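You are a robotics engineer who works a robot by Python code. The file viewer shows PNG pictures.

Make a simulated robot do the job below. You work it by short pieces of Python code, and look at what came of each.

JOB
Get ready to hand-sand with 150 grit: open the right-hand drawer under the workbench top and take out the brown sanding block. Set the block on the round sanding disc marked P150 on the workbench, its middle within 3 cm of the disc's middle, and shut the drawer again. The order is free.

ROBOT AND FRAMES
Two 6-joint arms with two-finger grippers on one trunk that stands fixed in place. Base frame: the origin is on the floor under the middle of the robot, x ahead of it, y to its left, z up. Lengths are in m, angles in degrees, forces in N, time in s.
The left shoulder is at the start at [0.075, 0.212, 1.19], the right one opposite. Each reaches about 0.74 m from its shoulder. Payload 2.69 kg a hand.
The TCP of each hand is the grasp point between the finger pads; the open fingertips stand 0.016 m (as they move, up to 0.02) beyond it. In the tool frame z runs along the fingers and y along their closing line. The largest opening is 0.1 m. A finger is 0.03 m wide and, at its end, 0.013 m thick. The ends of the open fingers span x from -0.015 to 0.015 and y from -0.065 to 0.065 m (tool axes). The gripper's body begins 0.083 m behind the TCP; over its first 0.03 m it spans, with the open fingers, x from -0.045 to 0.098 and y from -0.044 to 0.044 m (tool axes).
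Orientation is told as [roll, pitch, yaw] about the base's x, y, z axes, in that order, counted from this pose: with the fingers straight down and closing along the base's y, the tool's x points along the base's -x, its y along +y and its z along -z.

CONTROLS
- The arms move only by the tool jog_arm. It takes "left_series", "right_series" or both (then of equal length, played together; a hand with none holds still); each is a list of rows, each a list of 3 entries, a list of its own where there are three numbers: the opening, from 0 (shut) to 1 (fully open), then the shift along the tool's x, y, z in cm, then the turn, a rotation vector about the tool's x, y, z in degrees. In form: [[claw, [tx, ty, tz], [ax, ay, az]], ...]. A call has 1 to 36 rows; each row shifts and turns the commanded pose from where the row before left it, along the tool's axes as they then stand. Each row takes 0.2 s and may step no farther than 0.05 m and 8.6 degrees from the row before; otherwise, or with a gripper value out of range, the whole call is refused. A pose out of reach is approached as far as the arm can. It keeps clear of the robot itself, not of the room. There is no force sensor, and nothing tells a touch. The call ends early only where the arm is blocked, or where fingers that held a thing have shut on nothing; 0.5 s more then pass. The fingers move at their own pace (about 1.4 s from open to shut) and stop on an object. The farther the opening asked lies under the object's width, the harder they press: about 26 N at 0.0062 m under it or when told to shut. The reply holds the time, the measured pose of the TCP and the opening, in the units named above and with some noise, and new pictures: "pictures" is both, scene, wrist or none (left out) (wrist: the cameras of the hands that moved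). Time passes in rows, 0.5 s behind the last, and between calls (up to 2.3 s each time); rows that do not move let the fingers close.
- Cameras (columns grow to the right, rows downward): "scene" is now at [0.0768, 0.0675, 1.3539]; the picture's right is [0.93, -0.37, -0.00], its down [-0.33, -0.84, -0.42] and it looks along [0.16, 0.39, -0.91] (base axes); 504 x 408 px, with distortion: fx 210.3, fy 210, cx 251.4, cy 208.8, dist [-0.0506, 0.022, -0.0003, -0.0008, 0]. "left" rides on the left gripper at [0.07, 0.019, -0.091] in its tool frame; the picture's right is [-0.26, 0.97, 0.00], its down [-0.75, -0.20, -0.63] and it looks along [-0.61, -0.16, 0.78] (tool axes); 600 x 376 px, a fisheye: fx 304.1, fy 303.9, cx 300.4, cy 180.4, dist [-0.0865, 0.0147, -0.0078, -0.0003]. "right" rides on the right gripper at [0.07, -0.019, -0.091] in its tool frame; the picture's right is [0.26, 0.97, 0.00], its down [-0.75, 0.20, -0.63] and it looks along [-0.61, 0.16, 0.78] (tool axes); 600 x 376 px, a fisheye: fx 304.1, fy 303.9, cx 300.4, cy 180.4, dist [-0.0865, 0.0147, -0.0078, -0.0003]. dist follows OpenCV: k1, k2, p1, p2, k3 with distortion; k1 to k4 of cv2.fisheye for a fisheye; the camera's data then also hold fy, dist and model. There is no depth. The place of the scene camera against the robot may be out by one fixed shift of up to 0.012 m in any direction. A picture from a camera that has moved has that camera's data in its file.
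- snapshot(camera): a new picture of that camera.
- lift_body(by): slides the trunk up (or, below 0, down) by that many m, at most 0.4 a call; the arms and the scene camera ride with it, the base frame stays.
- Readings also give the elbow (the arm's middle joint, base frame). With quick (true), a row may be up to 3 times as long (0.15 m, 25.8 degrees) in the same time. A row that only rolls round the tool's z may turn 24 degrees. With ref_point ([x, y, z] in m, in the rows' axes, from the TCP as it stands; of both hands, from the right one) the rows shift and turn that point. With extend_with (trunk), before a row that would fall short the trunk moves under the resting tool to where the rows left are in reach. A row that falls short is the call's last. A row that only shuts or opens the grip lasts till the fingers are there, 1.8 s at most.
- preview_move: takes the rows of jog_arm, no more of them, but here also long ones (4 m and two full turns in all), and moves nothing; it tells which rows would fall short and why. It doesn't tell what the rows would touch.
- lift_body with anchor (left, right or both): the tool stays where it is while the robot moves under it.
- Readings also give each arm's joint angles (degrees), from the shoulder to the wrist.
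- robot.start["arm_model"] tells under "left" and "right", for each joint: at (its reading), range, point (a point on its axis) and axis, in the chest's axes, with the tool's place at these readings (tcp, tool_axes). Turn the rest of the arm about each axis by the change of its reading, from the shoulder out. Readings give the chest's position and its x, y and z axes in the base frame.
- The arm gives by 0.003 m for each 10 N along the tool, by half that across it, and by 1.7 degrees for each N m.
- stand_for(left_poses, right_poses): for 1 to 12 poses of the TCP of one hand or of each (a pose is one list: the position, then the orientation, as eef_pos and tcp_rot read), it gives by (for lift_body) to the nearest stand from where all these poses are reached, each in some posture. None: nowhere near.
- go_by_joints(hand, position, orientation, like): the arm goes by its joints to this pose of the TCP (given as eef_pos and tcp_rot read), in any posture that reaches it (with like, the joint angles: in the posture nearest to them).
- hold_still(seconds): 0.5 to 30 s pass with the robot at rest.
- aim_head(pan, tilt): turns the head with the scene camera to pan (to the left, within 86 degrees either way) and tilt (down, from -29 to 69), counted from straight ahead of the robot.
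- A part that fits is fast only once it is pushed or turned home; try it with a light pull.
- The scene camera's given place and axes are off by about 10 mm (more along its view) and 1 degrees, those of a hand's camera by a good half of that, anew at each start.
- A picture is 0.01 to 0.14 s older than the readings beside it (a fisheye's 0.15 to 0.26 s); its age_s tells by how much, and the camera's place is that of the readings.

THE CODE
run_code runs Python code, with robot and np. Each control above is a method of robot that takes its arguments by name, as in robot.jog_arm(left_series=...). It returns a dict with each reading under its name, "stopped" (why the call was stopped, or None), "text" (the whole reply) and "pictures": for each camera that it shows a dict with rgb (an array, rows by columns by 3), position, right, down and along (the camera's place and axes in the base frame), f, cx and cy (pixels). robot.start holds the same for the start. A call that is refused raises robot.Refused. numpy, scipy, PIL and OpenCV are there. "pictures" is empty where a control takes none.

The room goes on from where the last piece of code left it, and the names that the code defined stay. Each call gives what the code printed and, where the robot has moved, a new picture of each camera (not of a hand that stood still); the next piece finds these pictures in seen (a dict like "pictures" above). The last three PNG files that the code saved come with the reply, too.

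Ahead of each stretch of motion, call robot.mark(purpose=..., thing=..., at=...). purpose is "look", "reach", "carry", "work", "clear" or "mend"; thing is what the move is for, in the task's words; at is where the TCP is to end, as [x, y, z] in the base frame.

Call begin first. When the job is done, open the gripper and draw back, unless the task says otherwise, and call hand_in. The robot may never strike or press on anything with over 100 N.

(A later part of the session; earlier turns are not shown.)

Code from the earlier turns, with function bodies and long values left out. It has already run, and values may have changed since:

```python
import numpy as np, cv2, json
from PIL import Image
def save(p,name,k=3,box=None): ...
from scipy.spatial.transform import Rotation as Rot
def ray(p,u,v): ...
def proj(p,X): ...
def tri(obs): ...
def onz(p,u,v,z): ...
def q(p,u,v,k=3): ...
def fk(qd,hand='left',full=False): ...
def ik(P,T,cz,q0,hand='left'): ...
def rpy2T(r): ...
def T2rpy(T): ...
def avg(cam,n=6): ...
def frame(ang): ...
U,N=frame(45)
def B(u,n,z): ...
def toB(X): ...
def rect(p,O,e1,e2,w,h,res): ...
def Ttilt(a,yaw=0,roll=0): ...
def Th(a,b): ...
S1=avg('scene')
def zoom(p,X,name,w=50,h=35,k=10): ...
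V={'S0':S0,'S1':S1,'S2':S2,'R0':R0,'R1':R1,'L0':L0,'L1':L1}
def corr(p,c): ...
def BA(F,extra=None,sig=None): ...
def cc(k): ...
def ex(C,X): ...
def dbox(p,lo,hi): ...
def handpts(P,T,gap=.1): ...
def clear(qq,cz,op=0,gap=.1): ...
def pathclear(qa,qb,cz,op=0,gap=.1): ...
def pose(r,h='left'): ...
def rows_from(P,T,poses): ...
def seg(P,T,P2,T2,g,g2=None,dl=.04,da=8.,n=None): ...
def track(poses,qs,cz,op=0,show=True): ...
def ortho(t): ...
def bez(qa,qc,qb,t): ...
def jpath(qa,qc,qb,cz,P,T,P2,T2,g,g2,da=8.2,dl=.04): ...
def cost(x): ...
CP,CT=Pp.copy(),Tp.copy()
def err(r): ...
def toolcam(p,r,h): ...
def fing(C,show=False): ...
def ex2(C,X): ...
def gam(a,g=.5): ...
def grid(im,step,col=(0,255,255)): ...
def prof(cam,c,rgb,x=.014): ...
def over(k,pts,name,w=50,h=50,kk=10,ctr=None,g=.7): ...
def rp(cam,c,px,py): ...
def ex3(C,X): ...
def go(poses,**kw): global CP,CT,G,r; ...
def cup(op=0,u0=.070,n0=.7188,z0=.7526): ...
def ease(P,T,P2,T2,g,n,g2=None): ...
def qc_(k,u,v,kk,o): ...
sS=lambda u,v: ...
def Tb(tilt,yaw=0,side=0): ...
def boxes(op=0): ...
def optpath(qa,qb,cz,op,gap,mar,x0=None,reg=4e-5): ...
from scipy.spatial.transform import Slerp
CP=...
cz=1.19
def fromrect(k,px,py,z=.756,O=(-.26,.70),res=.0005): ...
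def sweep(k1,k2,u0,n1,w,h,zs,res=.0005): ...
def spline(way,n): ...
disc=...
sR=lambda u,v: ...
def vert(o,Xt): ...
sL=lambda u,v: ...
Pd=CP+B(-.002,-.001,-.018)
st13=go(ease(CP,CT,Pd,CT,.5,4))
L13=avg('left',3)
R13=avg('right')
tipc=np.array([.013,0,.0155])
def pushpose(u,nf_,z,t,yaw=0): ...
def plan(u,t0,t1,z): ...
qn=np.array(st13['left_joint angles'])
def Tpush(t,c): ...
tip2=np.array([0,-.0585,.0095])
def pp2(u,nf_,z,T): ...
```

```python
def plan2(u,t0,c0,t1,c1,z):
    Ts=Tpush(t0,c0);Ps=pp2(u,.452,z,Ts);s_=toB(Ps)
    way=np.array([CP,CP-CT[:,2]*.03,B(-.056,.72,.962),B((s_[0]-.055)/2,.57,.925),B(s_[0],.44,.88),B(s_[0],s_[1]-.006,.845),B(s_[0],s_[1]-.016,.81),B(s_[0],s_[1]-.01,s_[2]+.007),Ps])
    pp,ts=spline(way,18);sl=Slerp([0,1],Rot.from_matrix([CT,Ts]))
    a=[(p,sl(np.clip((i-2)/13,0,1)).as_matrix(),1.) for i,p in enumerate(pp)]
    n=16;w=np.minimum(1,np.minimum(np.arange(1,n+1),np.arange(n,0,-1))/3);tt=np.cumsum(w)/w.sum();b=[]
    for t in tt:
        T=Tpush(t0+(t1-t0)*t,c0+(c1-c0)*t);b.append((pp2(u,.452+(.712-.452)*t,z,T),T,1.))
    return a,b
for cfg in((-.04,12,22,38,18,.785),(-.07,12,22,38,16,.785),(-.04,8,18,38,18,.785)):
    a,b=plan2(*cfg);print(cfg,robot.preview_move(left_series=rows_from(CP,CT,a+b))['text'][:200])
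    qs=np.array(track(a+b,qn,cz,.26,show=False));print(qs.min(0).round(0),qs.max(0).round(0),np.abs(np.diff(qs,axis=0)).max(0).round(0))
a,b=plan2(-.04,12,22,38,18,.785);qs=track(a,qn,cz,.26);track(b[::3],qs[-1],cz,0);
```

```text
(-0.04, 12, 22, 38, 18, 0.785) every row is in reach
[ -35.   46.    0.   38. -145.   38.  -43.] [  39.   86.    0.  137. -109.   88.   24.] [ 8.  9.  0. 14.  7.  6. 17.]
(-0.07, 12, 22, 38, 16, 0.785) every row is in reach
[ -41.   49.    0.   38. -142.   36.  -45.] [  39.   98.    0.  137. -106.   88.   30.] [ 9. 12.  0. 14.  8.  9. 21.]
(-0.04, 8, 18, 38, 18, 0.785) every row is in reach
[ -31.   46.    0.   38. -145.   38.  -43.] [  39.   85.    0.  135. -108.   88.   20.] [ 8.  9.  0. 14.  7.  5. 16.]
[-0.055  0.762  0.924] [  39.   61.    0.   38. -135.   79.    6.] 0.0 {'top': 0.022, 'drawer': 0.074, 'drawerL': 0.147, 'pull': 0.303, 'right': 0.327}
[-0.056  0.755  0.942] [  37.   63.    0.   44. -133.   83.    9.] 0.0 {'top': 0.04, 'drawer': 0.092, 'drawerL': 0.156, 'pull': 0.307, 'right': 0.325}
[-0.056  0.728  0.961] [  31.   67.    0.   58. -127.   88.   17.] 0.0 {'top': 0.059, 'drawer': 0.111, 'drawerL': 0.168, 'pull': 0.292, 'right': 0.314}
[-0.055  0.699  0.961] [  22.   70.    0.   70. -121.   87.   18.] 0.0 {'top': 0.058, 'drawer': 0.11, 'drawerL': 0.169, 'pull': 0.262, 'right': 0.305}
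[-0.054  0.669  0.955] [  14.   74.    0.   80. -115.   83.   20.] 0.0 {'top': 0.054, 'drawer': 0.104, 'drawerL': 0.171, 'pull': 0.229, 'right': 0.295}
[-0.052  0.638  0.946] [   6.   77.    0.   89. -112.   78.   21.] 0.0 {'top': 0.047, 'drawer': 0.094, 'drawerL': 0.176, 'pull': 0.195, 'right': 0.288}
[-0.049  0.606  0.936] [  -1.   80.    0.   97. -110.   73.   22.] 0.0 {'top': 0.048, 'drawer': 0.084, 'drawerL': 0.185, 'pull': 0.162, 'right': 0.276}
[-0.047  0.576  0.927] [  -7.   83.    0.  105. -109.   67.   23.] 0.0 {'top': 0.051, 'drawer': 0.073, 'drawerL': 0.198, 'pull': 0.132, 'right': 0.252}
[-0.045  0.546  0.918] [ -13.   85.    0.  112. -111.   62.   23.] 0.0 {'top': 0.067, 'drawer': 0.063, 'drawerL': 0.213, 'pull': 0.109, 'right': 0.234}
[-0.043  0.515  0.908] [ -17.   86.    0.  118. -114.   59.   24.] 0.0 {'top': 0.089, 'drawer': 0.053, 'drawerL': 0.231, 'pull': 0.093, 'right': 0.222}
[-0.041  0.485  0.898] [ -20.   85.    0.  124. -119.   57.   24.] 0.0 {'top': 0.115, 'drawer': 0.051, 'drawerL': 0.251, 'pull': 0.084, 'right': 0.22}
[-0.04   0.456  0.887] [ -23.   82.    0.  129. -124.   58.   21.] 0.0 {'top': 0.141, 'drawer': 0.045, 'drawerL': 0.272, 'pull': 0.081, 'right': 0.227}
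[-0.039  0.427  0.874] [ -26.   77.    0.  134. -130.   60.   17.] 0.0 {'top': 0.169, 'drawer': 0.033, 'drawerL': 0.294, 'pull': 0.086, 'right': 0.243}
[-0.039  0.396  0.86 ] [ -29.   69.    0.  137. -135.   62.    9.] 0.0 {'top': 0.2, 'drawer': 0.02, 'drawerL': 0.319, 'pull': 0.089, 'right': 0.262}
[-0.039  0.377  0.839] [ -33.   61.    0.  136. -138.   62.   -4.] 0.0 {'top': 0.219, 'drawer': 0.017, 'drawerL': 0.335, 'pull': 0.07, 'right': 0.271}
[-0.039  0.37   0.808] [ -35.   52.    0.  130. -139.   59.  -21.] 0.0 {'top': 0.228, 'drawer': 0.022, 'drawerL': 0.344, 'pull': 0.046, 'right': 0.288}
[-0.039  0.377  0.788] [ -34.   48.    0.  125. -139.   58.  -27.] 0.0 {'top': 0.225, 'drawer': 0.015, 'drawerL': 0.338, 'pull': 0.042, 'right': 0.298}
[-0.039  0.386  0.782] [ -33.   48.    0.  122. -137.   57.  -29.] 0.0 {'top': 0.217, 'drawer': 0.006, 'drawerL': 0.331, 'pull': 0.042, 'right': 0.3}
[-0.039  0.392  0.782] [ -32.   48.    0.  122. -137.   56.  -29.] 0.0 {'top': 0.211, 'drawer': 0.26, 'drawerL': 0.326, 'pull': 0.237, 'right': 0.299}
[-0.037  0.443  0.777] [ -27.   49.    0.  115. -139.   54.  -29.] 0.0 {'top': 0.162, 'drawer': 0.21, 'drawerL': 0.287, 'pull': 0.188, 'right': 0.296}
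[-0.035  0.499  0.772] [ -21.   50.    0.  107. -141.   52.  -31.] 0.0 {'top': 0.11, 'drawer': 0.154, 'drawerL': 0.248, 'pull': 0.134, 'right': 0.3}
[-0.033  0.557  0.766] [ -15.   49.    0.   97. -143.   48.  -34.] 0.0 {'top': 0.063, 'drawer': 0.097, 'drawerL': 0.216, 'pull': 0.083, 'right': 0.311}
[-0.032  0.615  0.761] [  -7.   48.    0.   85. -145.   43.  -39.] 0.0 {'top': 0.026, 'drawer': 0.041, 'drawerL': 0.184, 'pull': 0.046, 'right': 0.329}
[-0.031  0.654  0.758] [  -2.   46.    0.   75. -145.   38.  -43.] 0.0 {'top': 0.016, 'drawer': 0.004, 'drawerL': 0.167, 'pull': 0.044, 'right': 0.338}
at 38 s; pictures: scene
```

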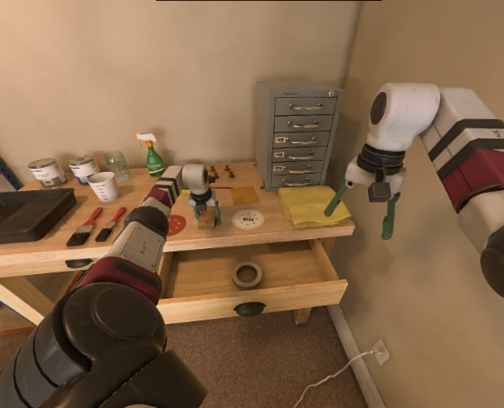

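```python
def plan2(u,t0,c0,t1,c1,z):
    Ts=Tpush(t0,c0);Ps=pp2(u,.449,z,Ts);s_=toB(Ps)
    way=np.array([CP,CP-CT[:,2]*.03,B(-.056,.72,.962),B((s_[0]-.055)/2,.57,.928),B(s_[0],.44,.886),B(s_[0],s_[1]-.007,.849),B(s_[0],s_[1]-.018,.808),B(s_[0],s_[1]-.01,s_[2]+.008),Ps])
    pp,ts=spline(way,18);sl=Slerp([0,1],Rot.from_matrix([CT,Ts]))
    a=[(p,sl(np.clip((i-2)/14,0,1)).as_matrix(),1.) for i,p in enumerate(pp)]
    n=17;w=np.minimum(1,np.minimum(np.arange(1,n+1),np.arange(n,0,-1))/4);tt=np.cumsum(w)/w.sum();b=[]
    for t in tt:
        T=Tpush(t0+(t1-t0)*t,c0+(c1-c0)*t);b.append((pp2(u,.449+(.714-.449)*t,z,T),T,1.))
    return a,b
a,b=plan2(-.04,12,22,39,18,.774)
pv=robot.preview_move(left_series=rows_from(CP,CT,a+b))['text'];print(pv)
qs=track(a+b,qn,cz,show=False);print(np.min(qs,0).round(0),clear(qs[-1],cz,0),[clear(x,cz,.26)['drawer'] for x in qs[11:18]])
if pv.startswith('every'):
    robot.mark(purpose="clear",thing="brown sanding block",at=CP.tolist())
    go([(CP,CT,1.)])
    robot.mark(purpose="reach",thing="right-hand drawer",at=a[-1][0].tolist())
    st14=go(a)
    L14=avg('left',3);R14=avg('right');S14=avg('scene');V.update(L14=L14,R14=R14,S14=S14)
    over('R14',disc,'a.png',55,50,8,g=1);save(S14,'b.png',5,(110,180,380,350))
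```

```text
every row is in reach
[ -35.   44.    0.   38. -147.   35.  -44.] {'top': 0.027, 'drawer': 0.002, 'drawerL': 0.167, 'pull': 0.044, 'right': 0.343} [0.045, 0.032, 0.023, 0.022, 0.025, 0.018, 0.009]
t 39.0 stopped None gap 0.0995 q [39.4, 59.5, 0.0, 35.2, -135.5, 77.1, 4.7] chest [-0.0001, -0.0005, 1.1898]
tcp B [-0.0524  0.7623  0.9068] err mm [ 2.1 -1.7 -5.2] rot [ 0.03 -0.3  -0.1 ]
t 43.0 stopped None gap 0.0995 q [-32.9, 43.9, 0.0, 120.1, -138.1, 56.2, -32.6] chest [0.0002, -0.0001, 1.1898]
tcp B [-0.0372  0.3827  0.7686] err mm [ 1.7 -0.6 -2.7] rot [-0.36  0.27 -0.15]
R14 (488, 96, 598, 196) 8
at 43 s; pictures: scene, left, a.png, b.png
```

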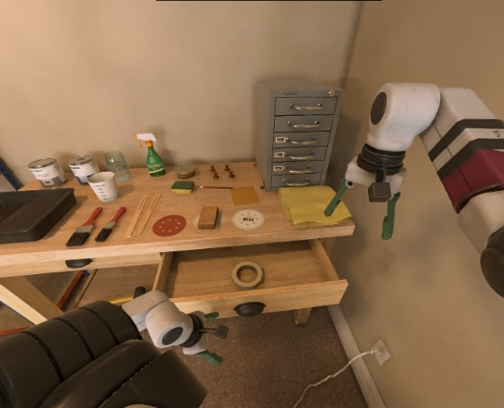

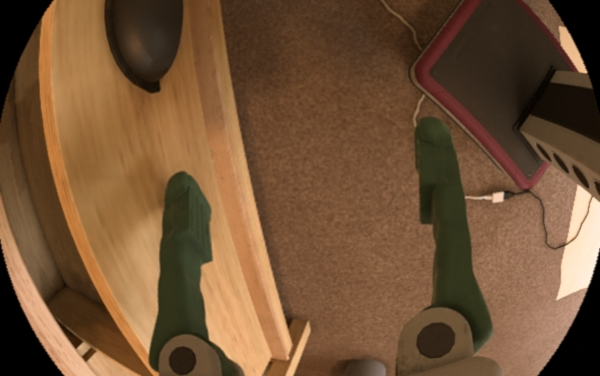

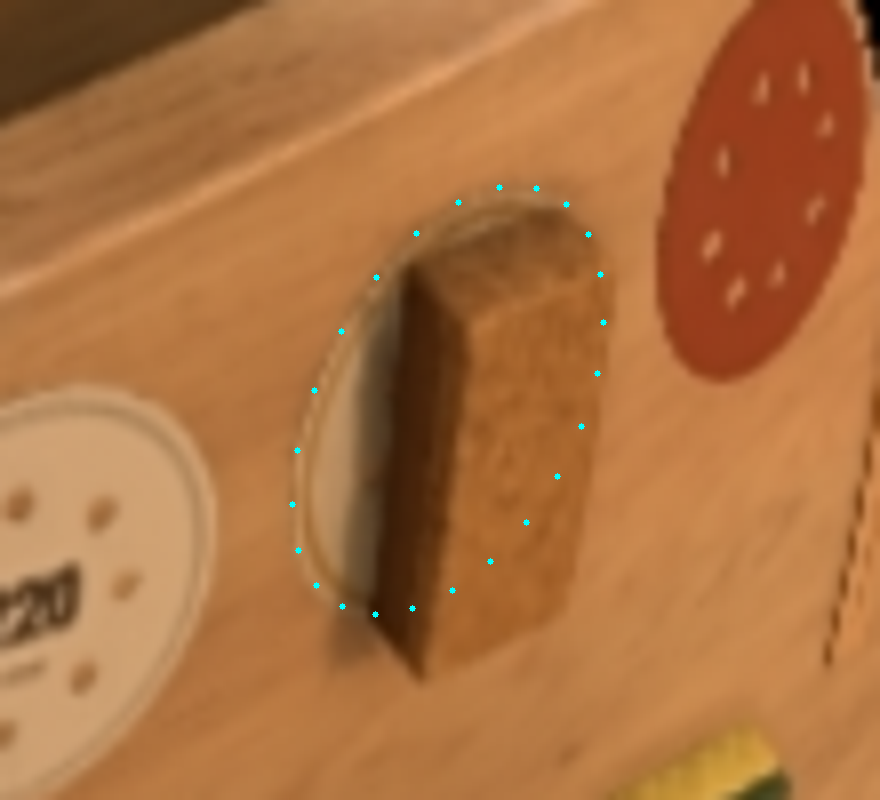

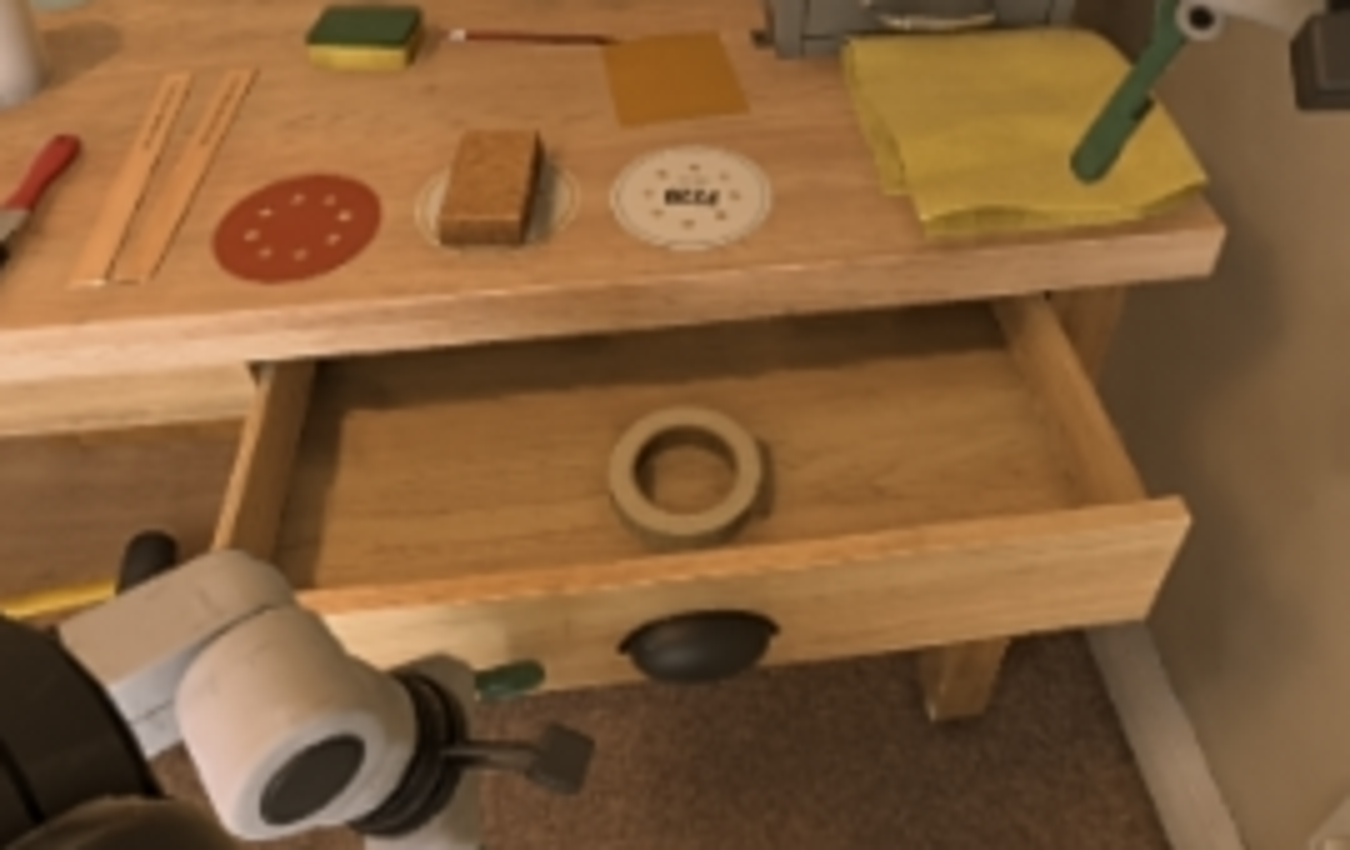

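```python
pv=robot.preview_move(left_series=rows_from(CP,CT,b))['text'];print(pv)
if pv.startswith('every'):
    robot.mark(purpose="work",thing="right-hand drawer",at=(b[-1][0]+N*.008).tolist())
    st15=go(b)
    L15=avg('left',3);R15=avg('right');S15=avg('scene');V.update(L15=L15,R15=R15,S15=S15)
    over('L15',cup(),'a.png',130,110,4)
    Image.fromarray(np.hstack([over('R0',cup(),None,40,30,10),over('R15',cup(),None,40,30,10)])).save('b.png')
    ims=[grid(rect(cc(k),B(-0.35,.78,.7075),U,-N,1600,240,0.0005),40) for k in('R0','R15','S1','S15')]
    Image.fromarray(np.vstack(ims)).save('c.png')
```

```text
every row is in reach
t 46.8 stopped None gap 0.0995 q [-0.9, 44.0, 0.0, 71.9, -146.7, 35.2, -44.7] chest [-0.0001, -0.0005, 1.1898]
tcp B [-0.0276  0.656   0.743 ] err mm [ 3.3 -0.1 -3. ] rot [-0.35  0.22  0.43]
L15 (61, -122, 321, 98) 4
R0 (427, 84, 507, 144) 10
R15 (428, 84, 508, 144) 10
at 47 s; pictures: scene, left, a.png, b.png, c.png
```

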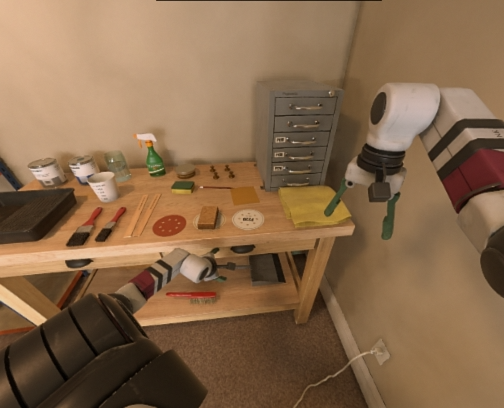

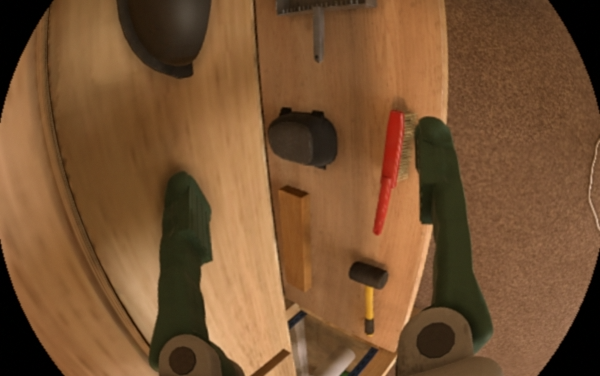

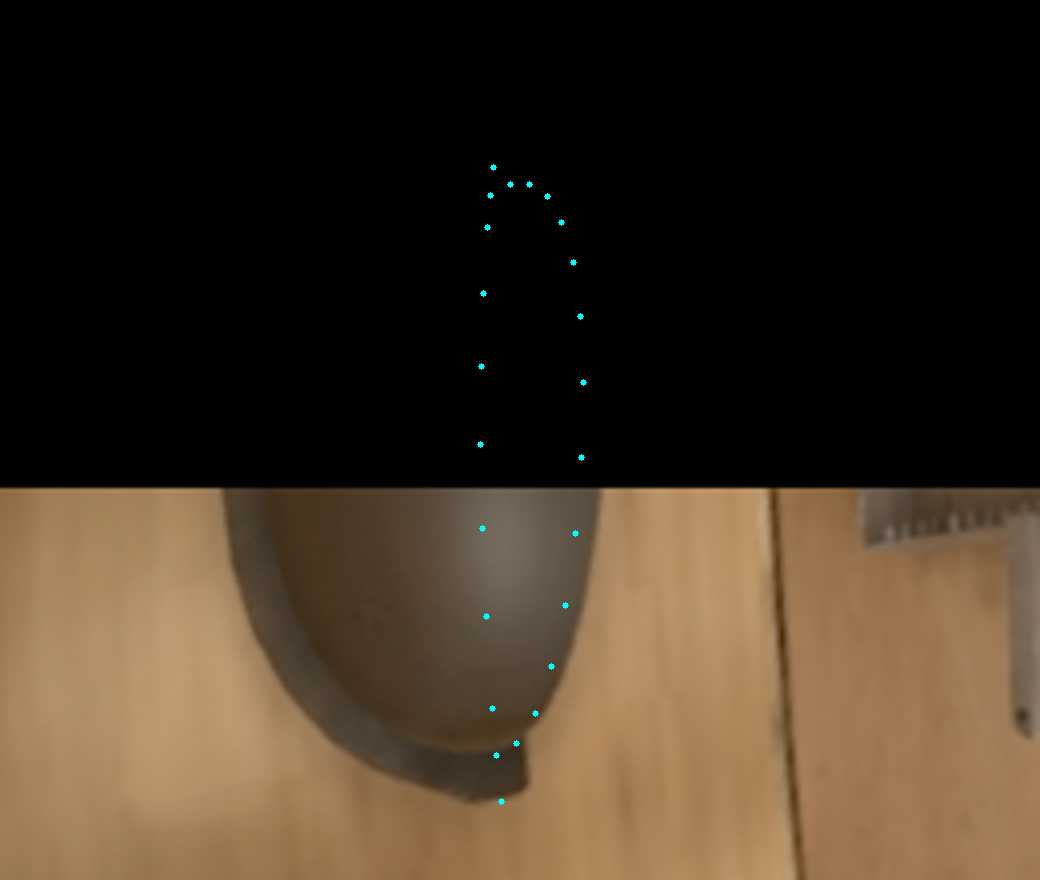

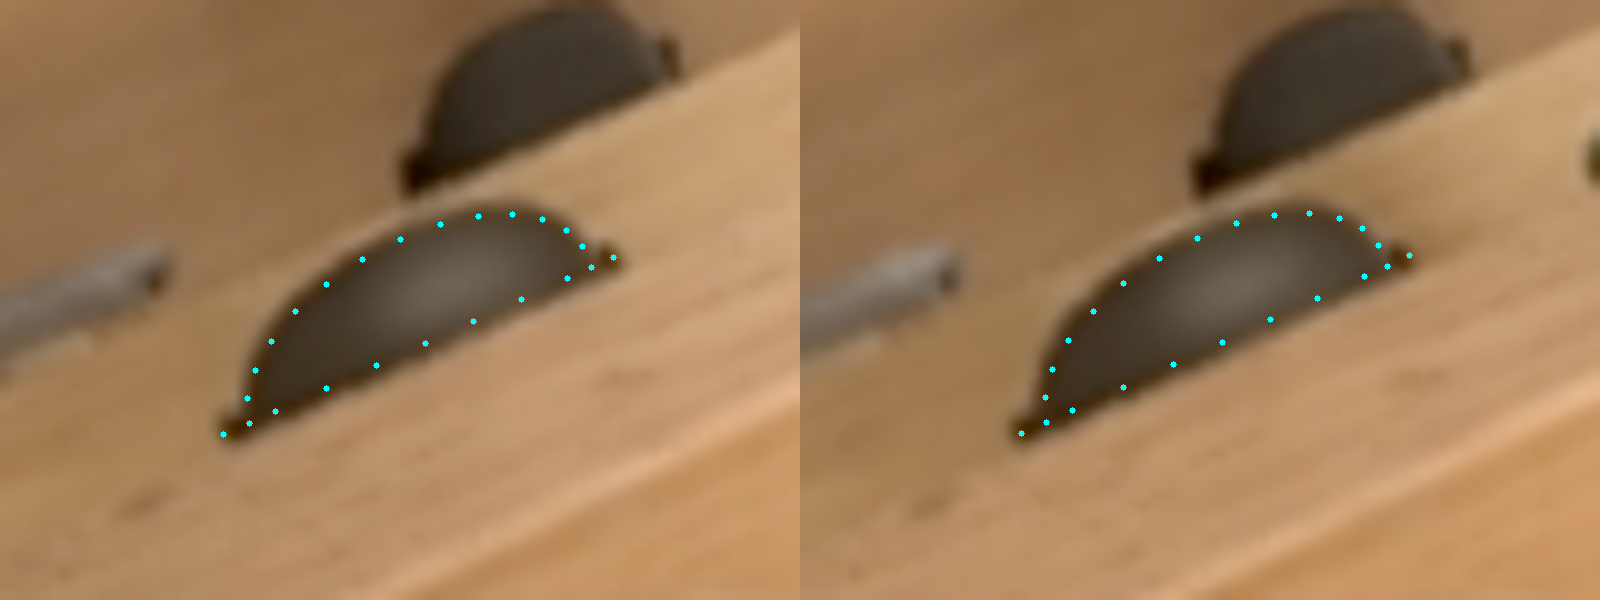

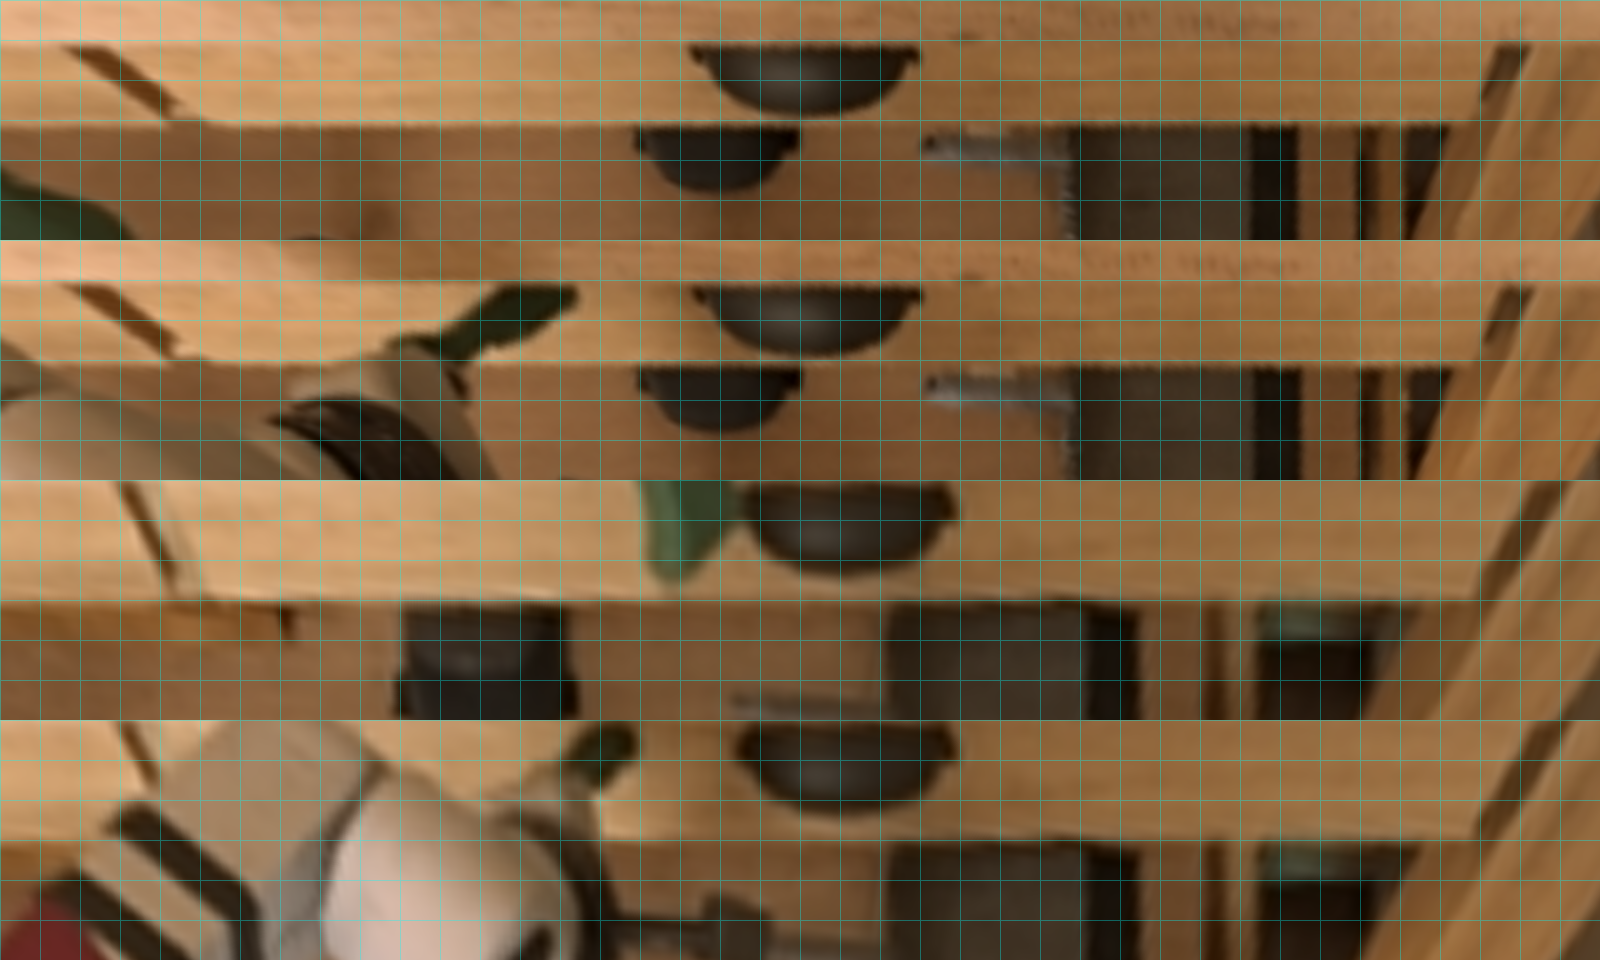

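```python
Pf=CP+B(-.01,-.11,.05);ps=ease(CP,CT,Pf,Tpush(28,20),1.,6)
pv=robot.preview_move(left_series=rows_from(CP,CT,ps))['text'];print(pv)
if pv.startswith('every'):
    robot.mark(purpose="clear",thing="right-hand drawer",at=Pf.tolist())
    st16=go(ps)
R16=avg('right');S16=avg('scene');V.update(R16=R16,S16=S16)
ims=[grid(rect(cc(k),B(-0.35,.78,.7075),U,-N,1600,200,0.0005),40) for k in('R0','R16','S1','S16')]
Image.fromarray(np.vstack(ims)).save('a.png')
ims=[[grid(rect(cc(k),B(-.152,.8625,z),U,-N,400,400,0.0005),100) for k,z in row] for row in((('R9',.881),('R16',.881),('R16',.911)),(('S9',.881),('S16',.881),('S16',.911)))]
Image.fromarray(np.vstack([np.hstack(x) for x in ims])).save('b.png')
save(np.vstack([S1['rgb'][70:330,:400],S16['rgb'][70:330,:400]]),'c.png',3)
```

```text
every row is in reach
t 48.4 stopped None gap 0.0995 q [-17.6, 55.3, 0.0, 104.5, -140.3, 49.9, -27.4] chest [-0.0, -0.0005, 1.1898]
tcp B [-0.0395  0.5438  0.7932] err mm [ 1.4 -2.2 -2.8] rot [-0.17  0.09  0.17]
at 48 s; pictures: scene, left, a.png, b.png, c.png
```

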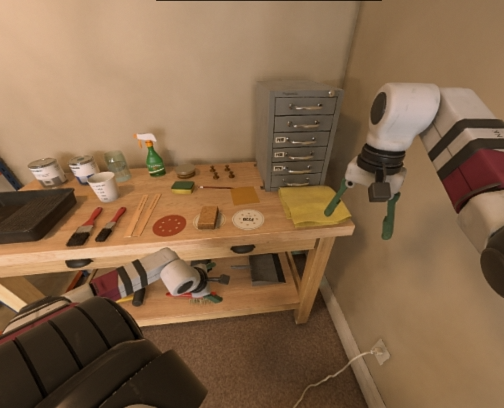

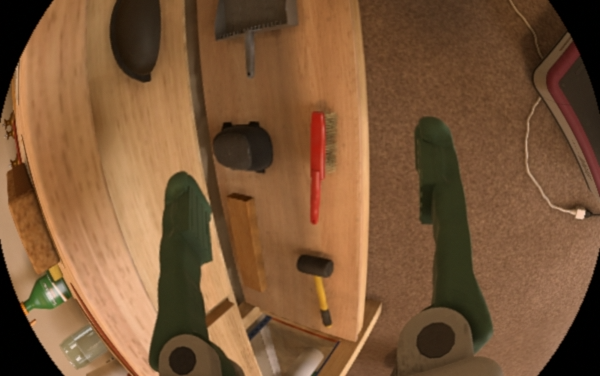

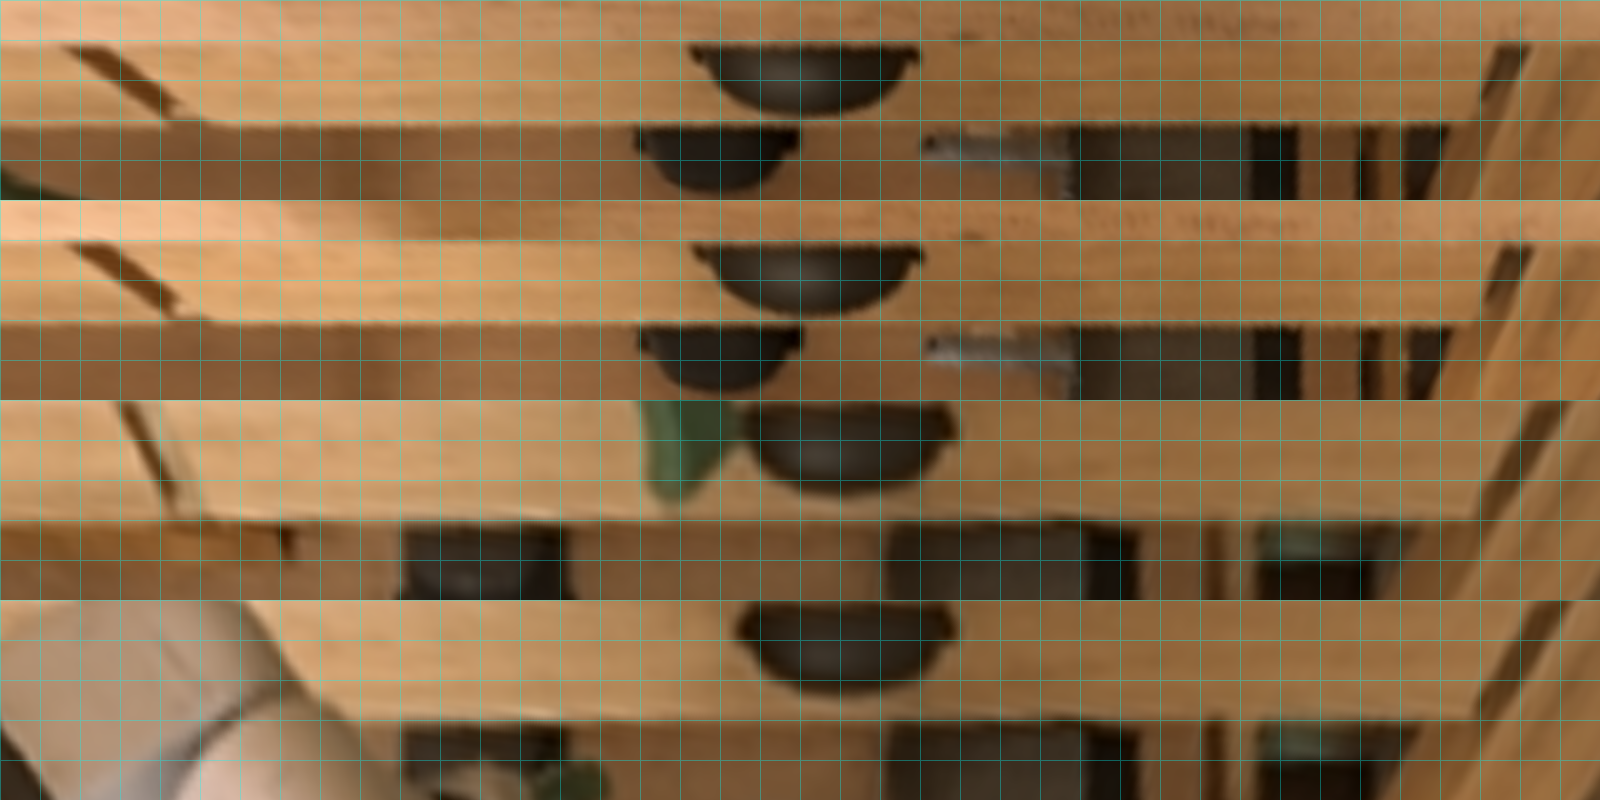

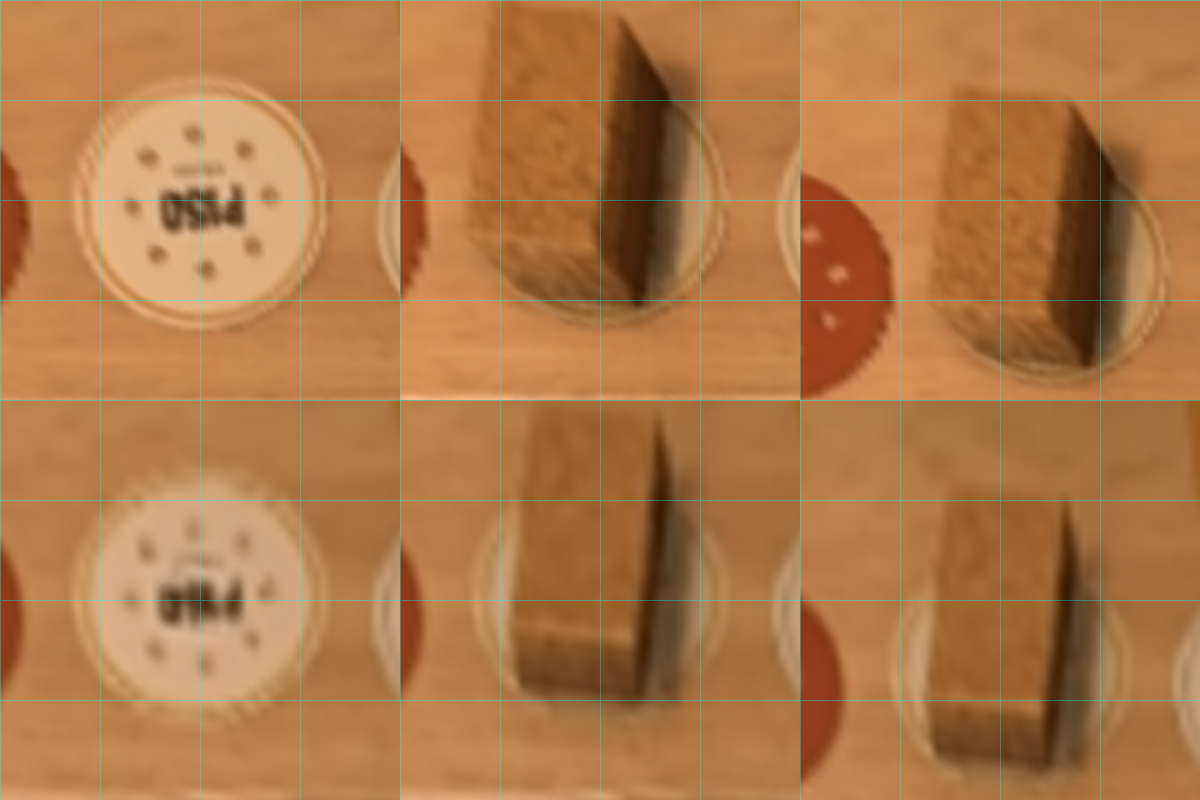

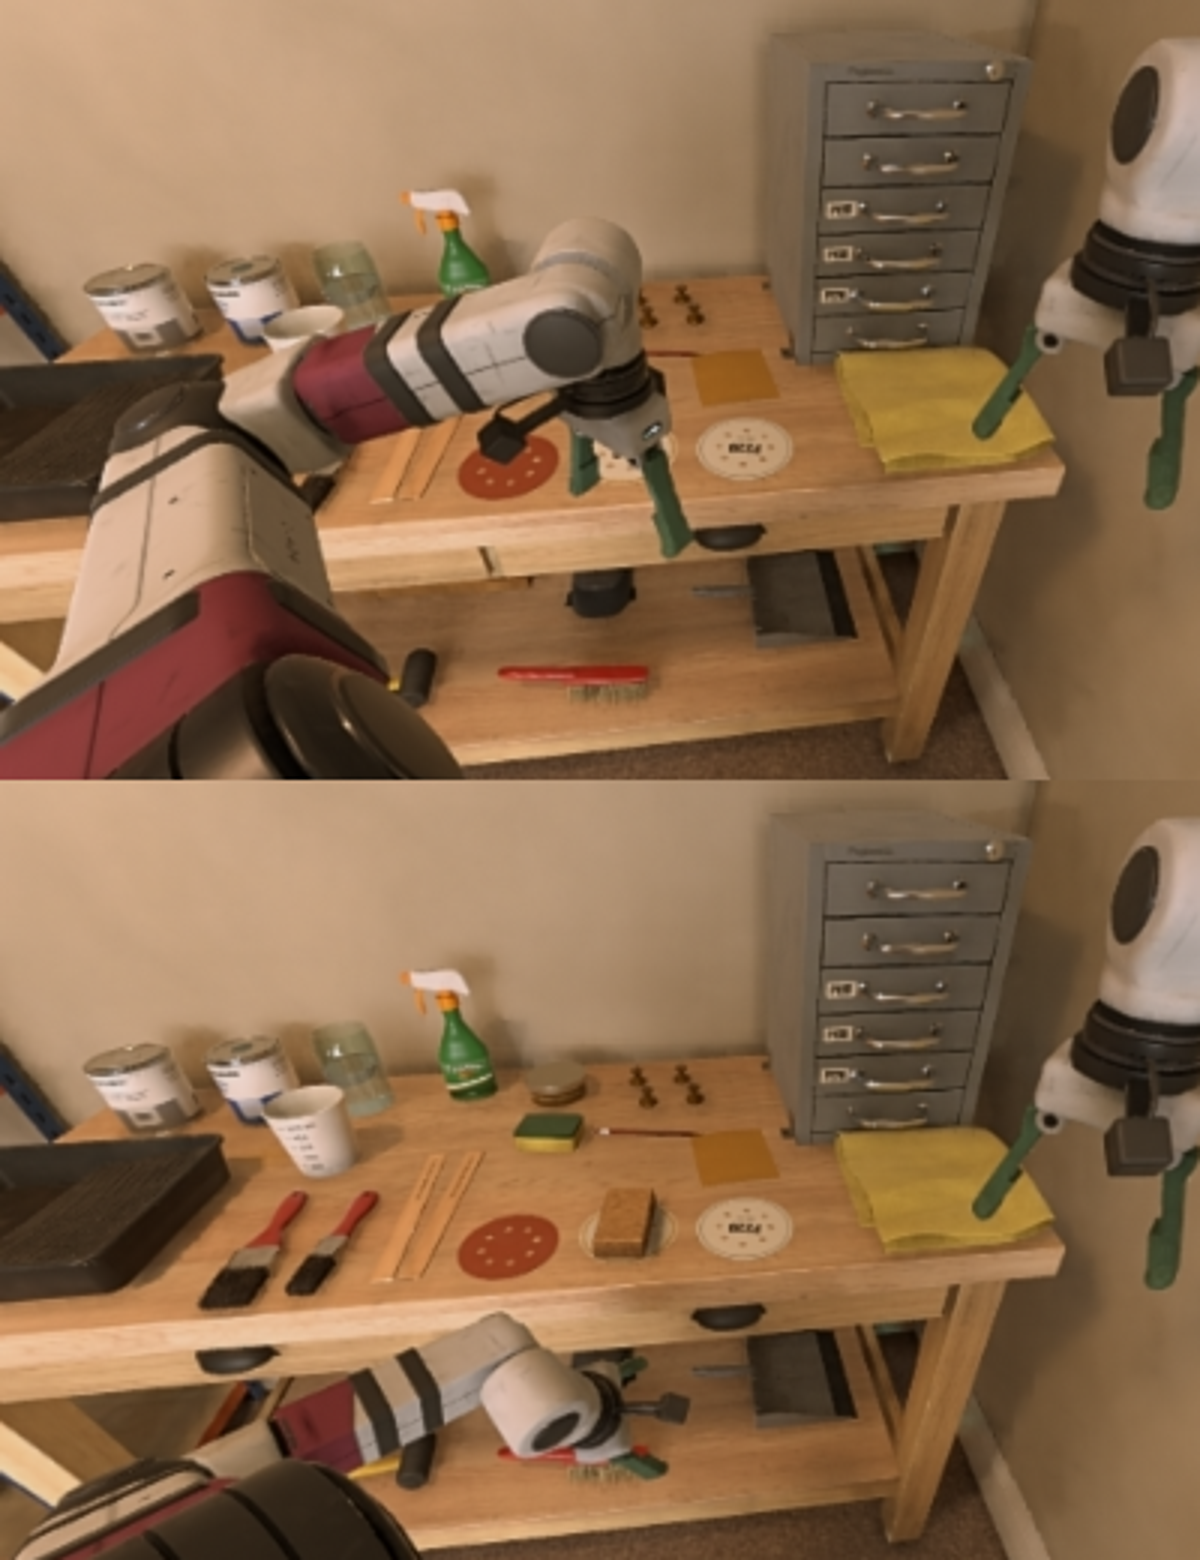

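Request:
hand_in()

```text
Handed in.
```

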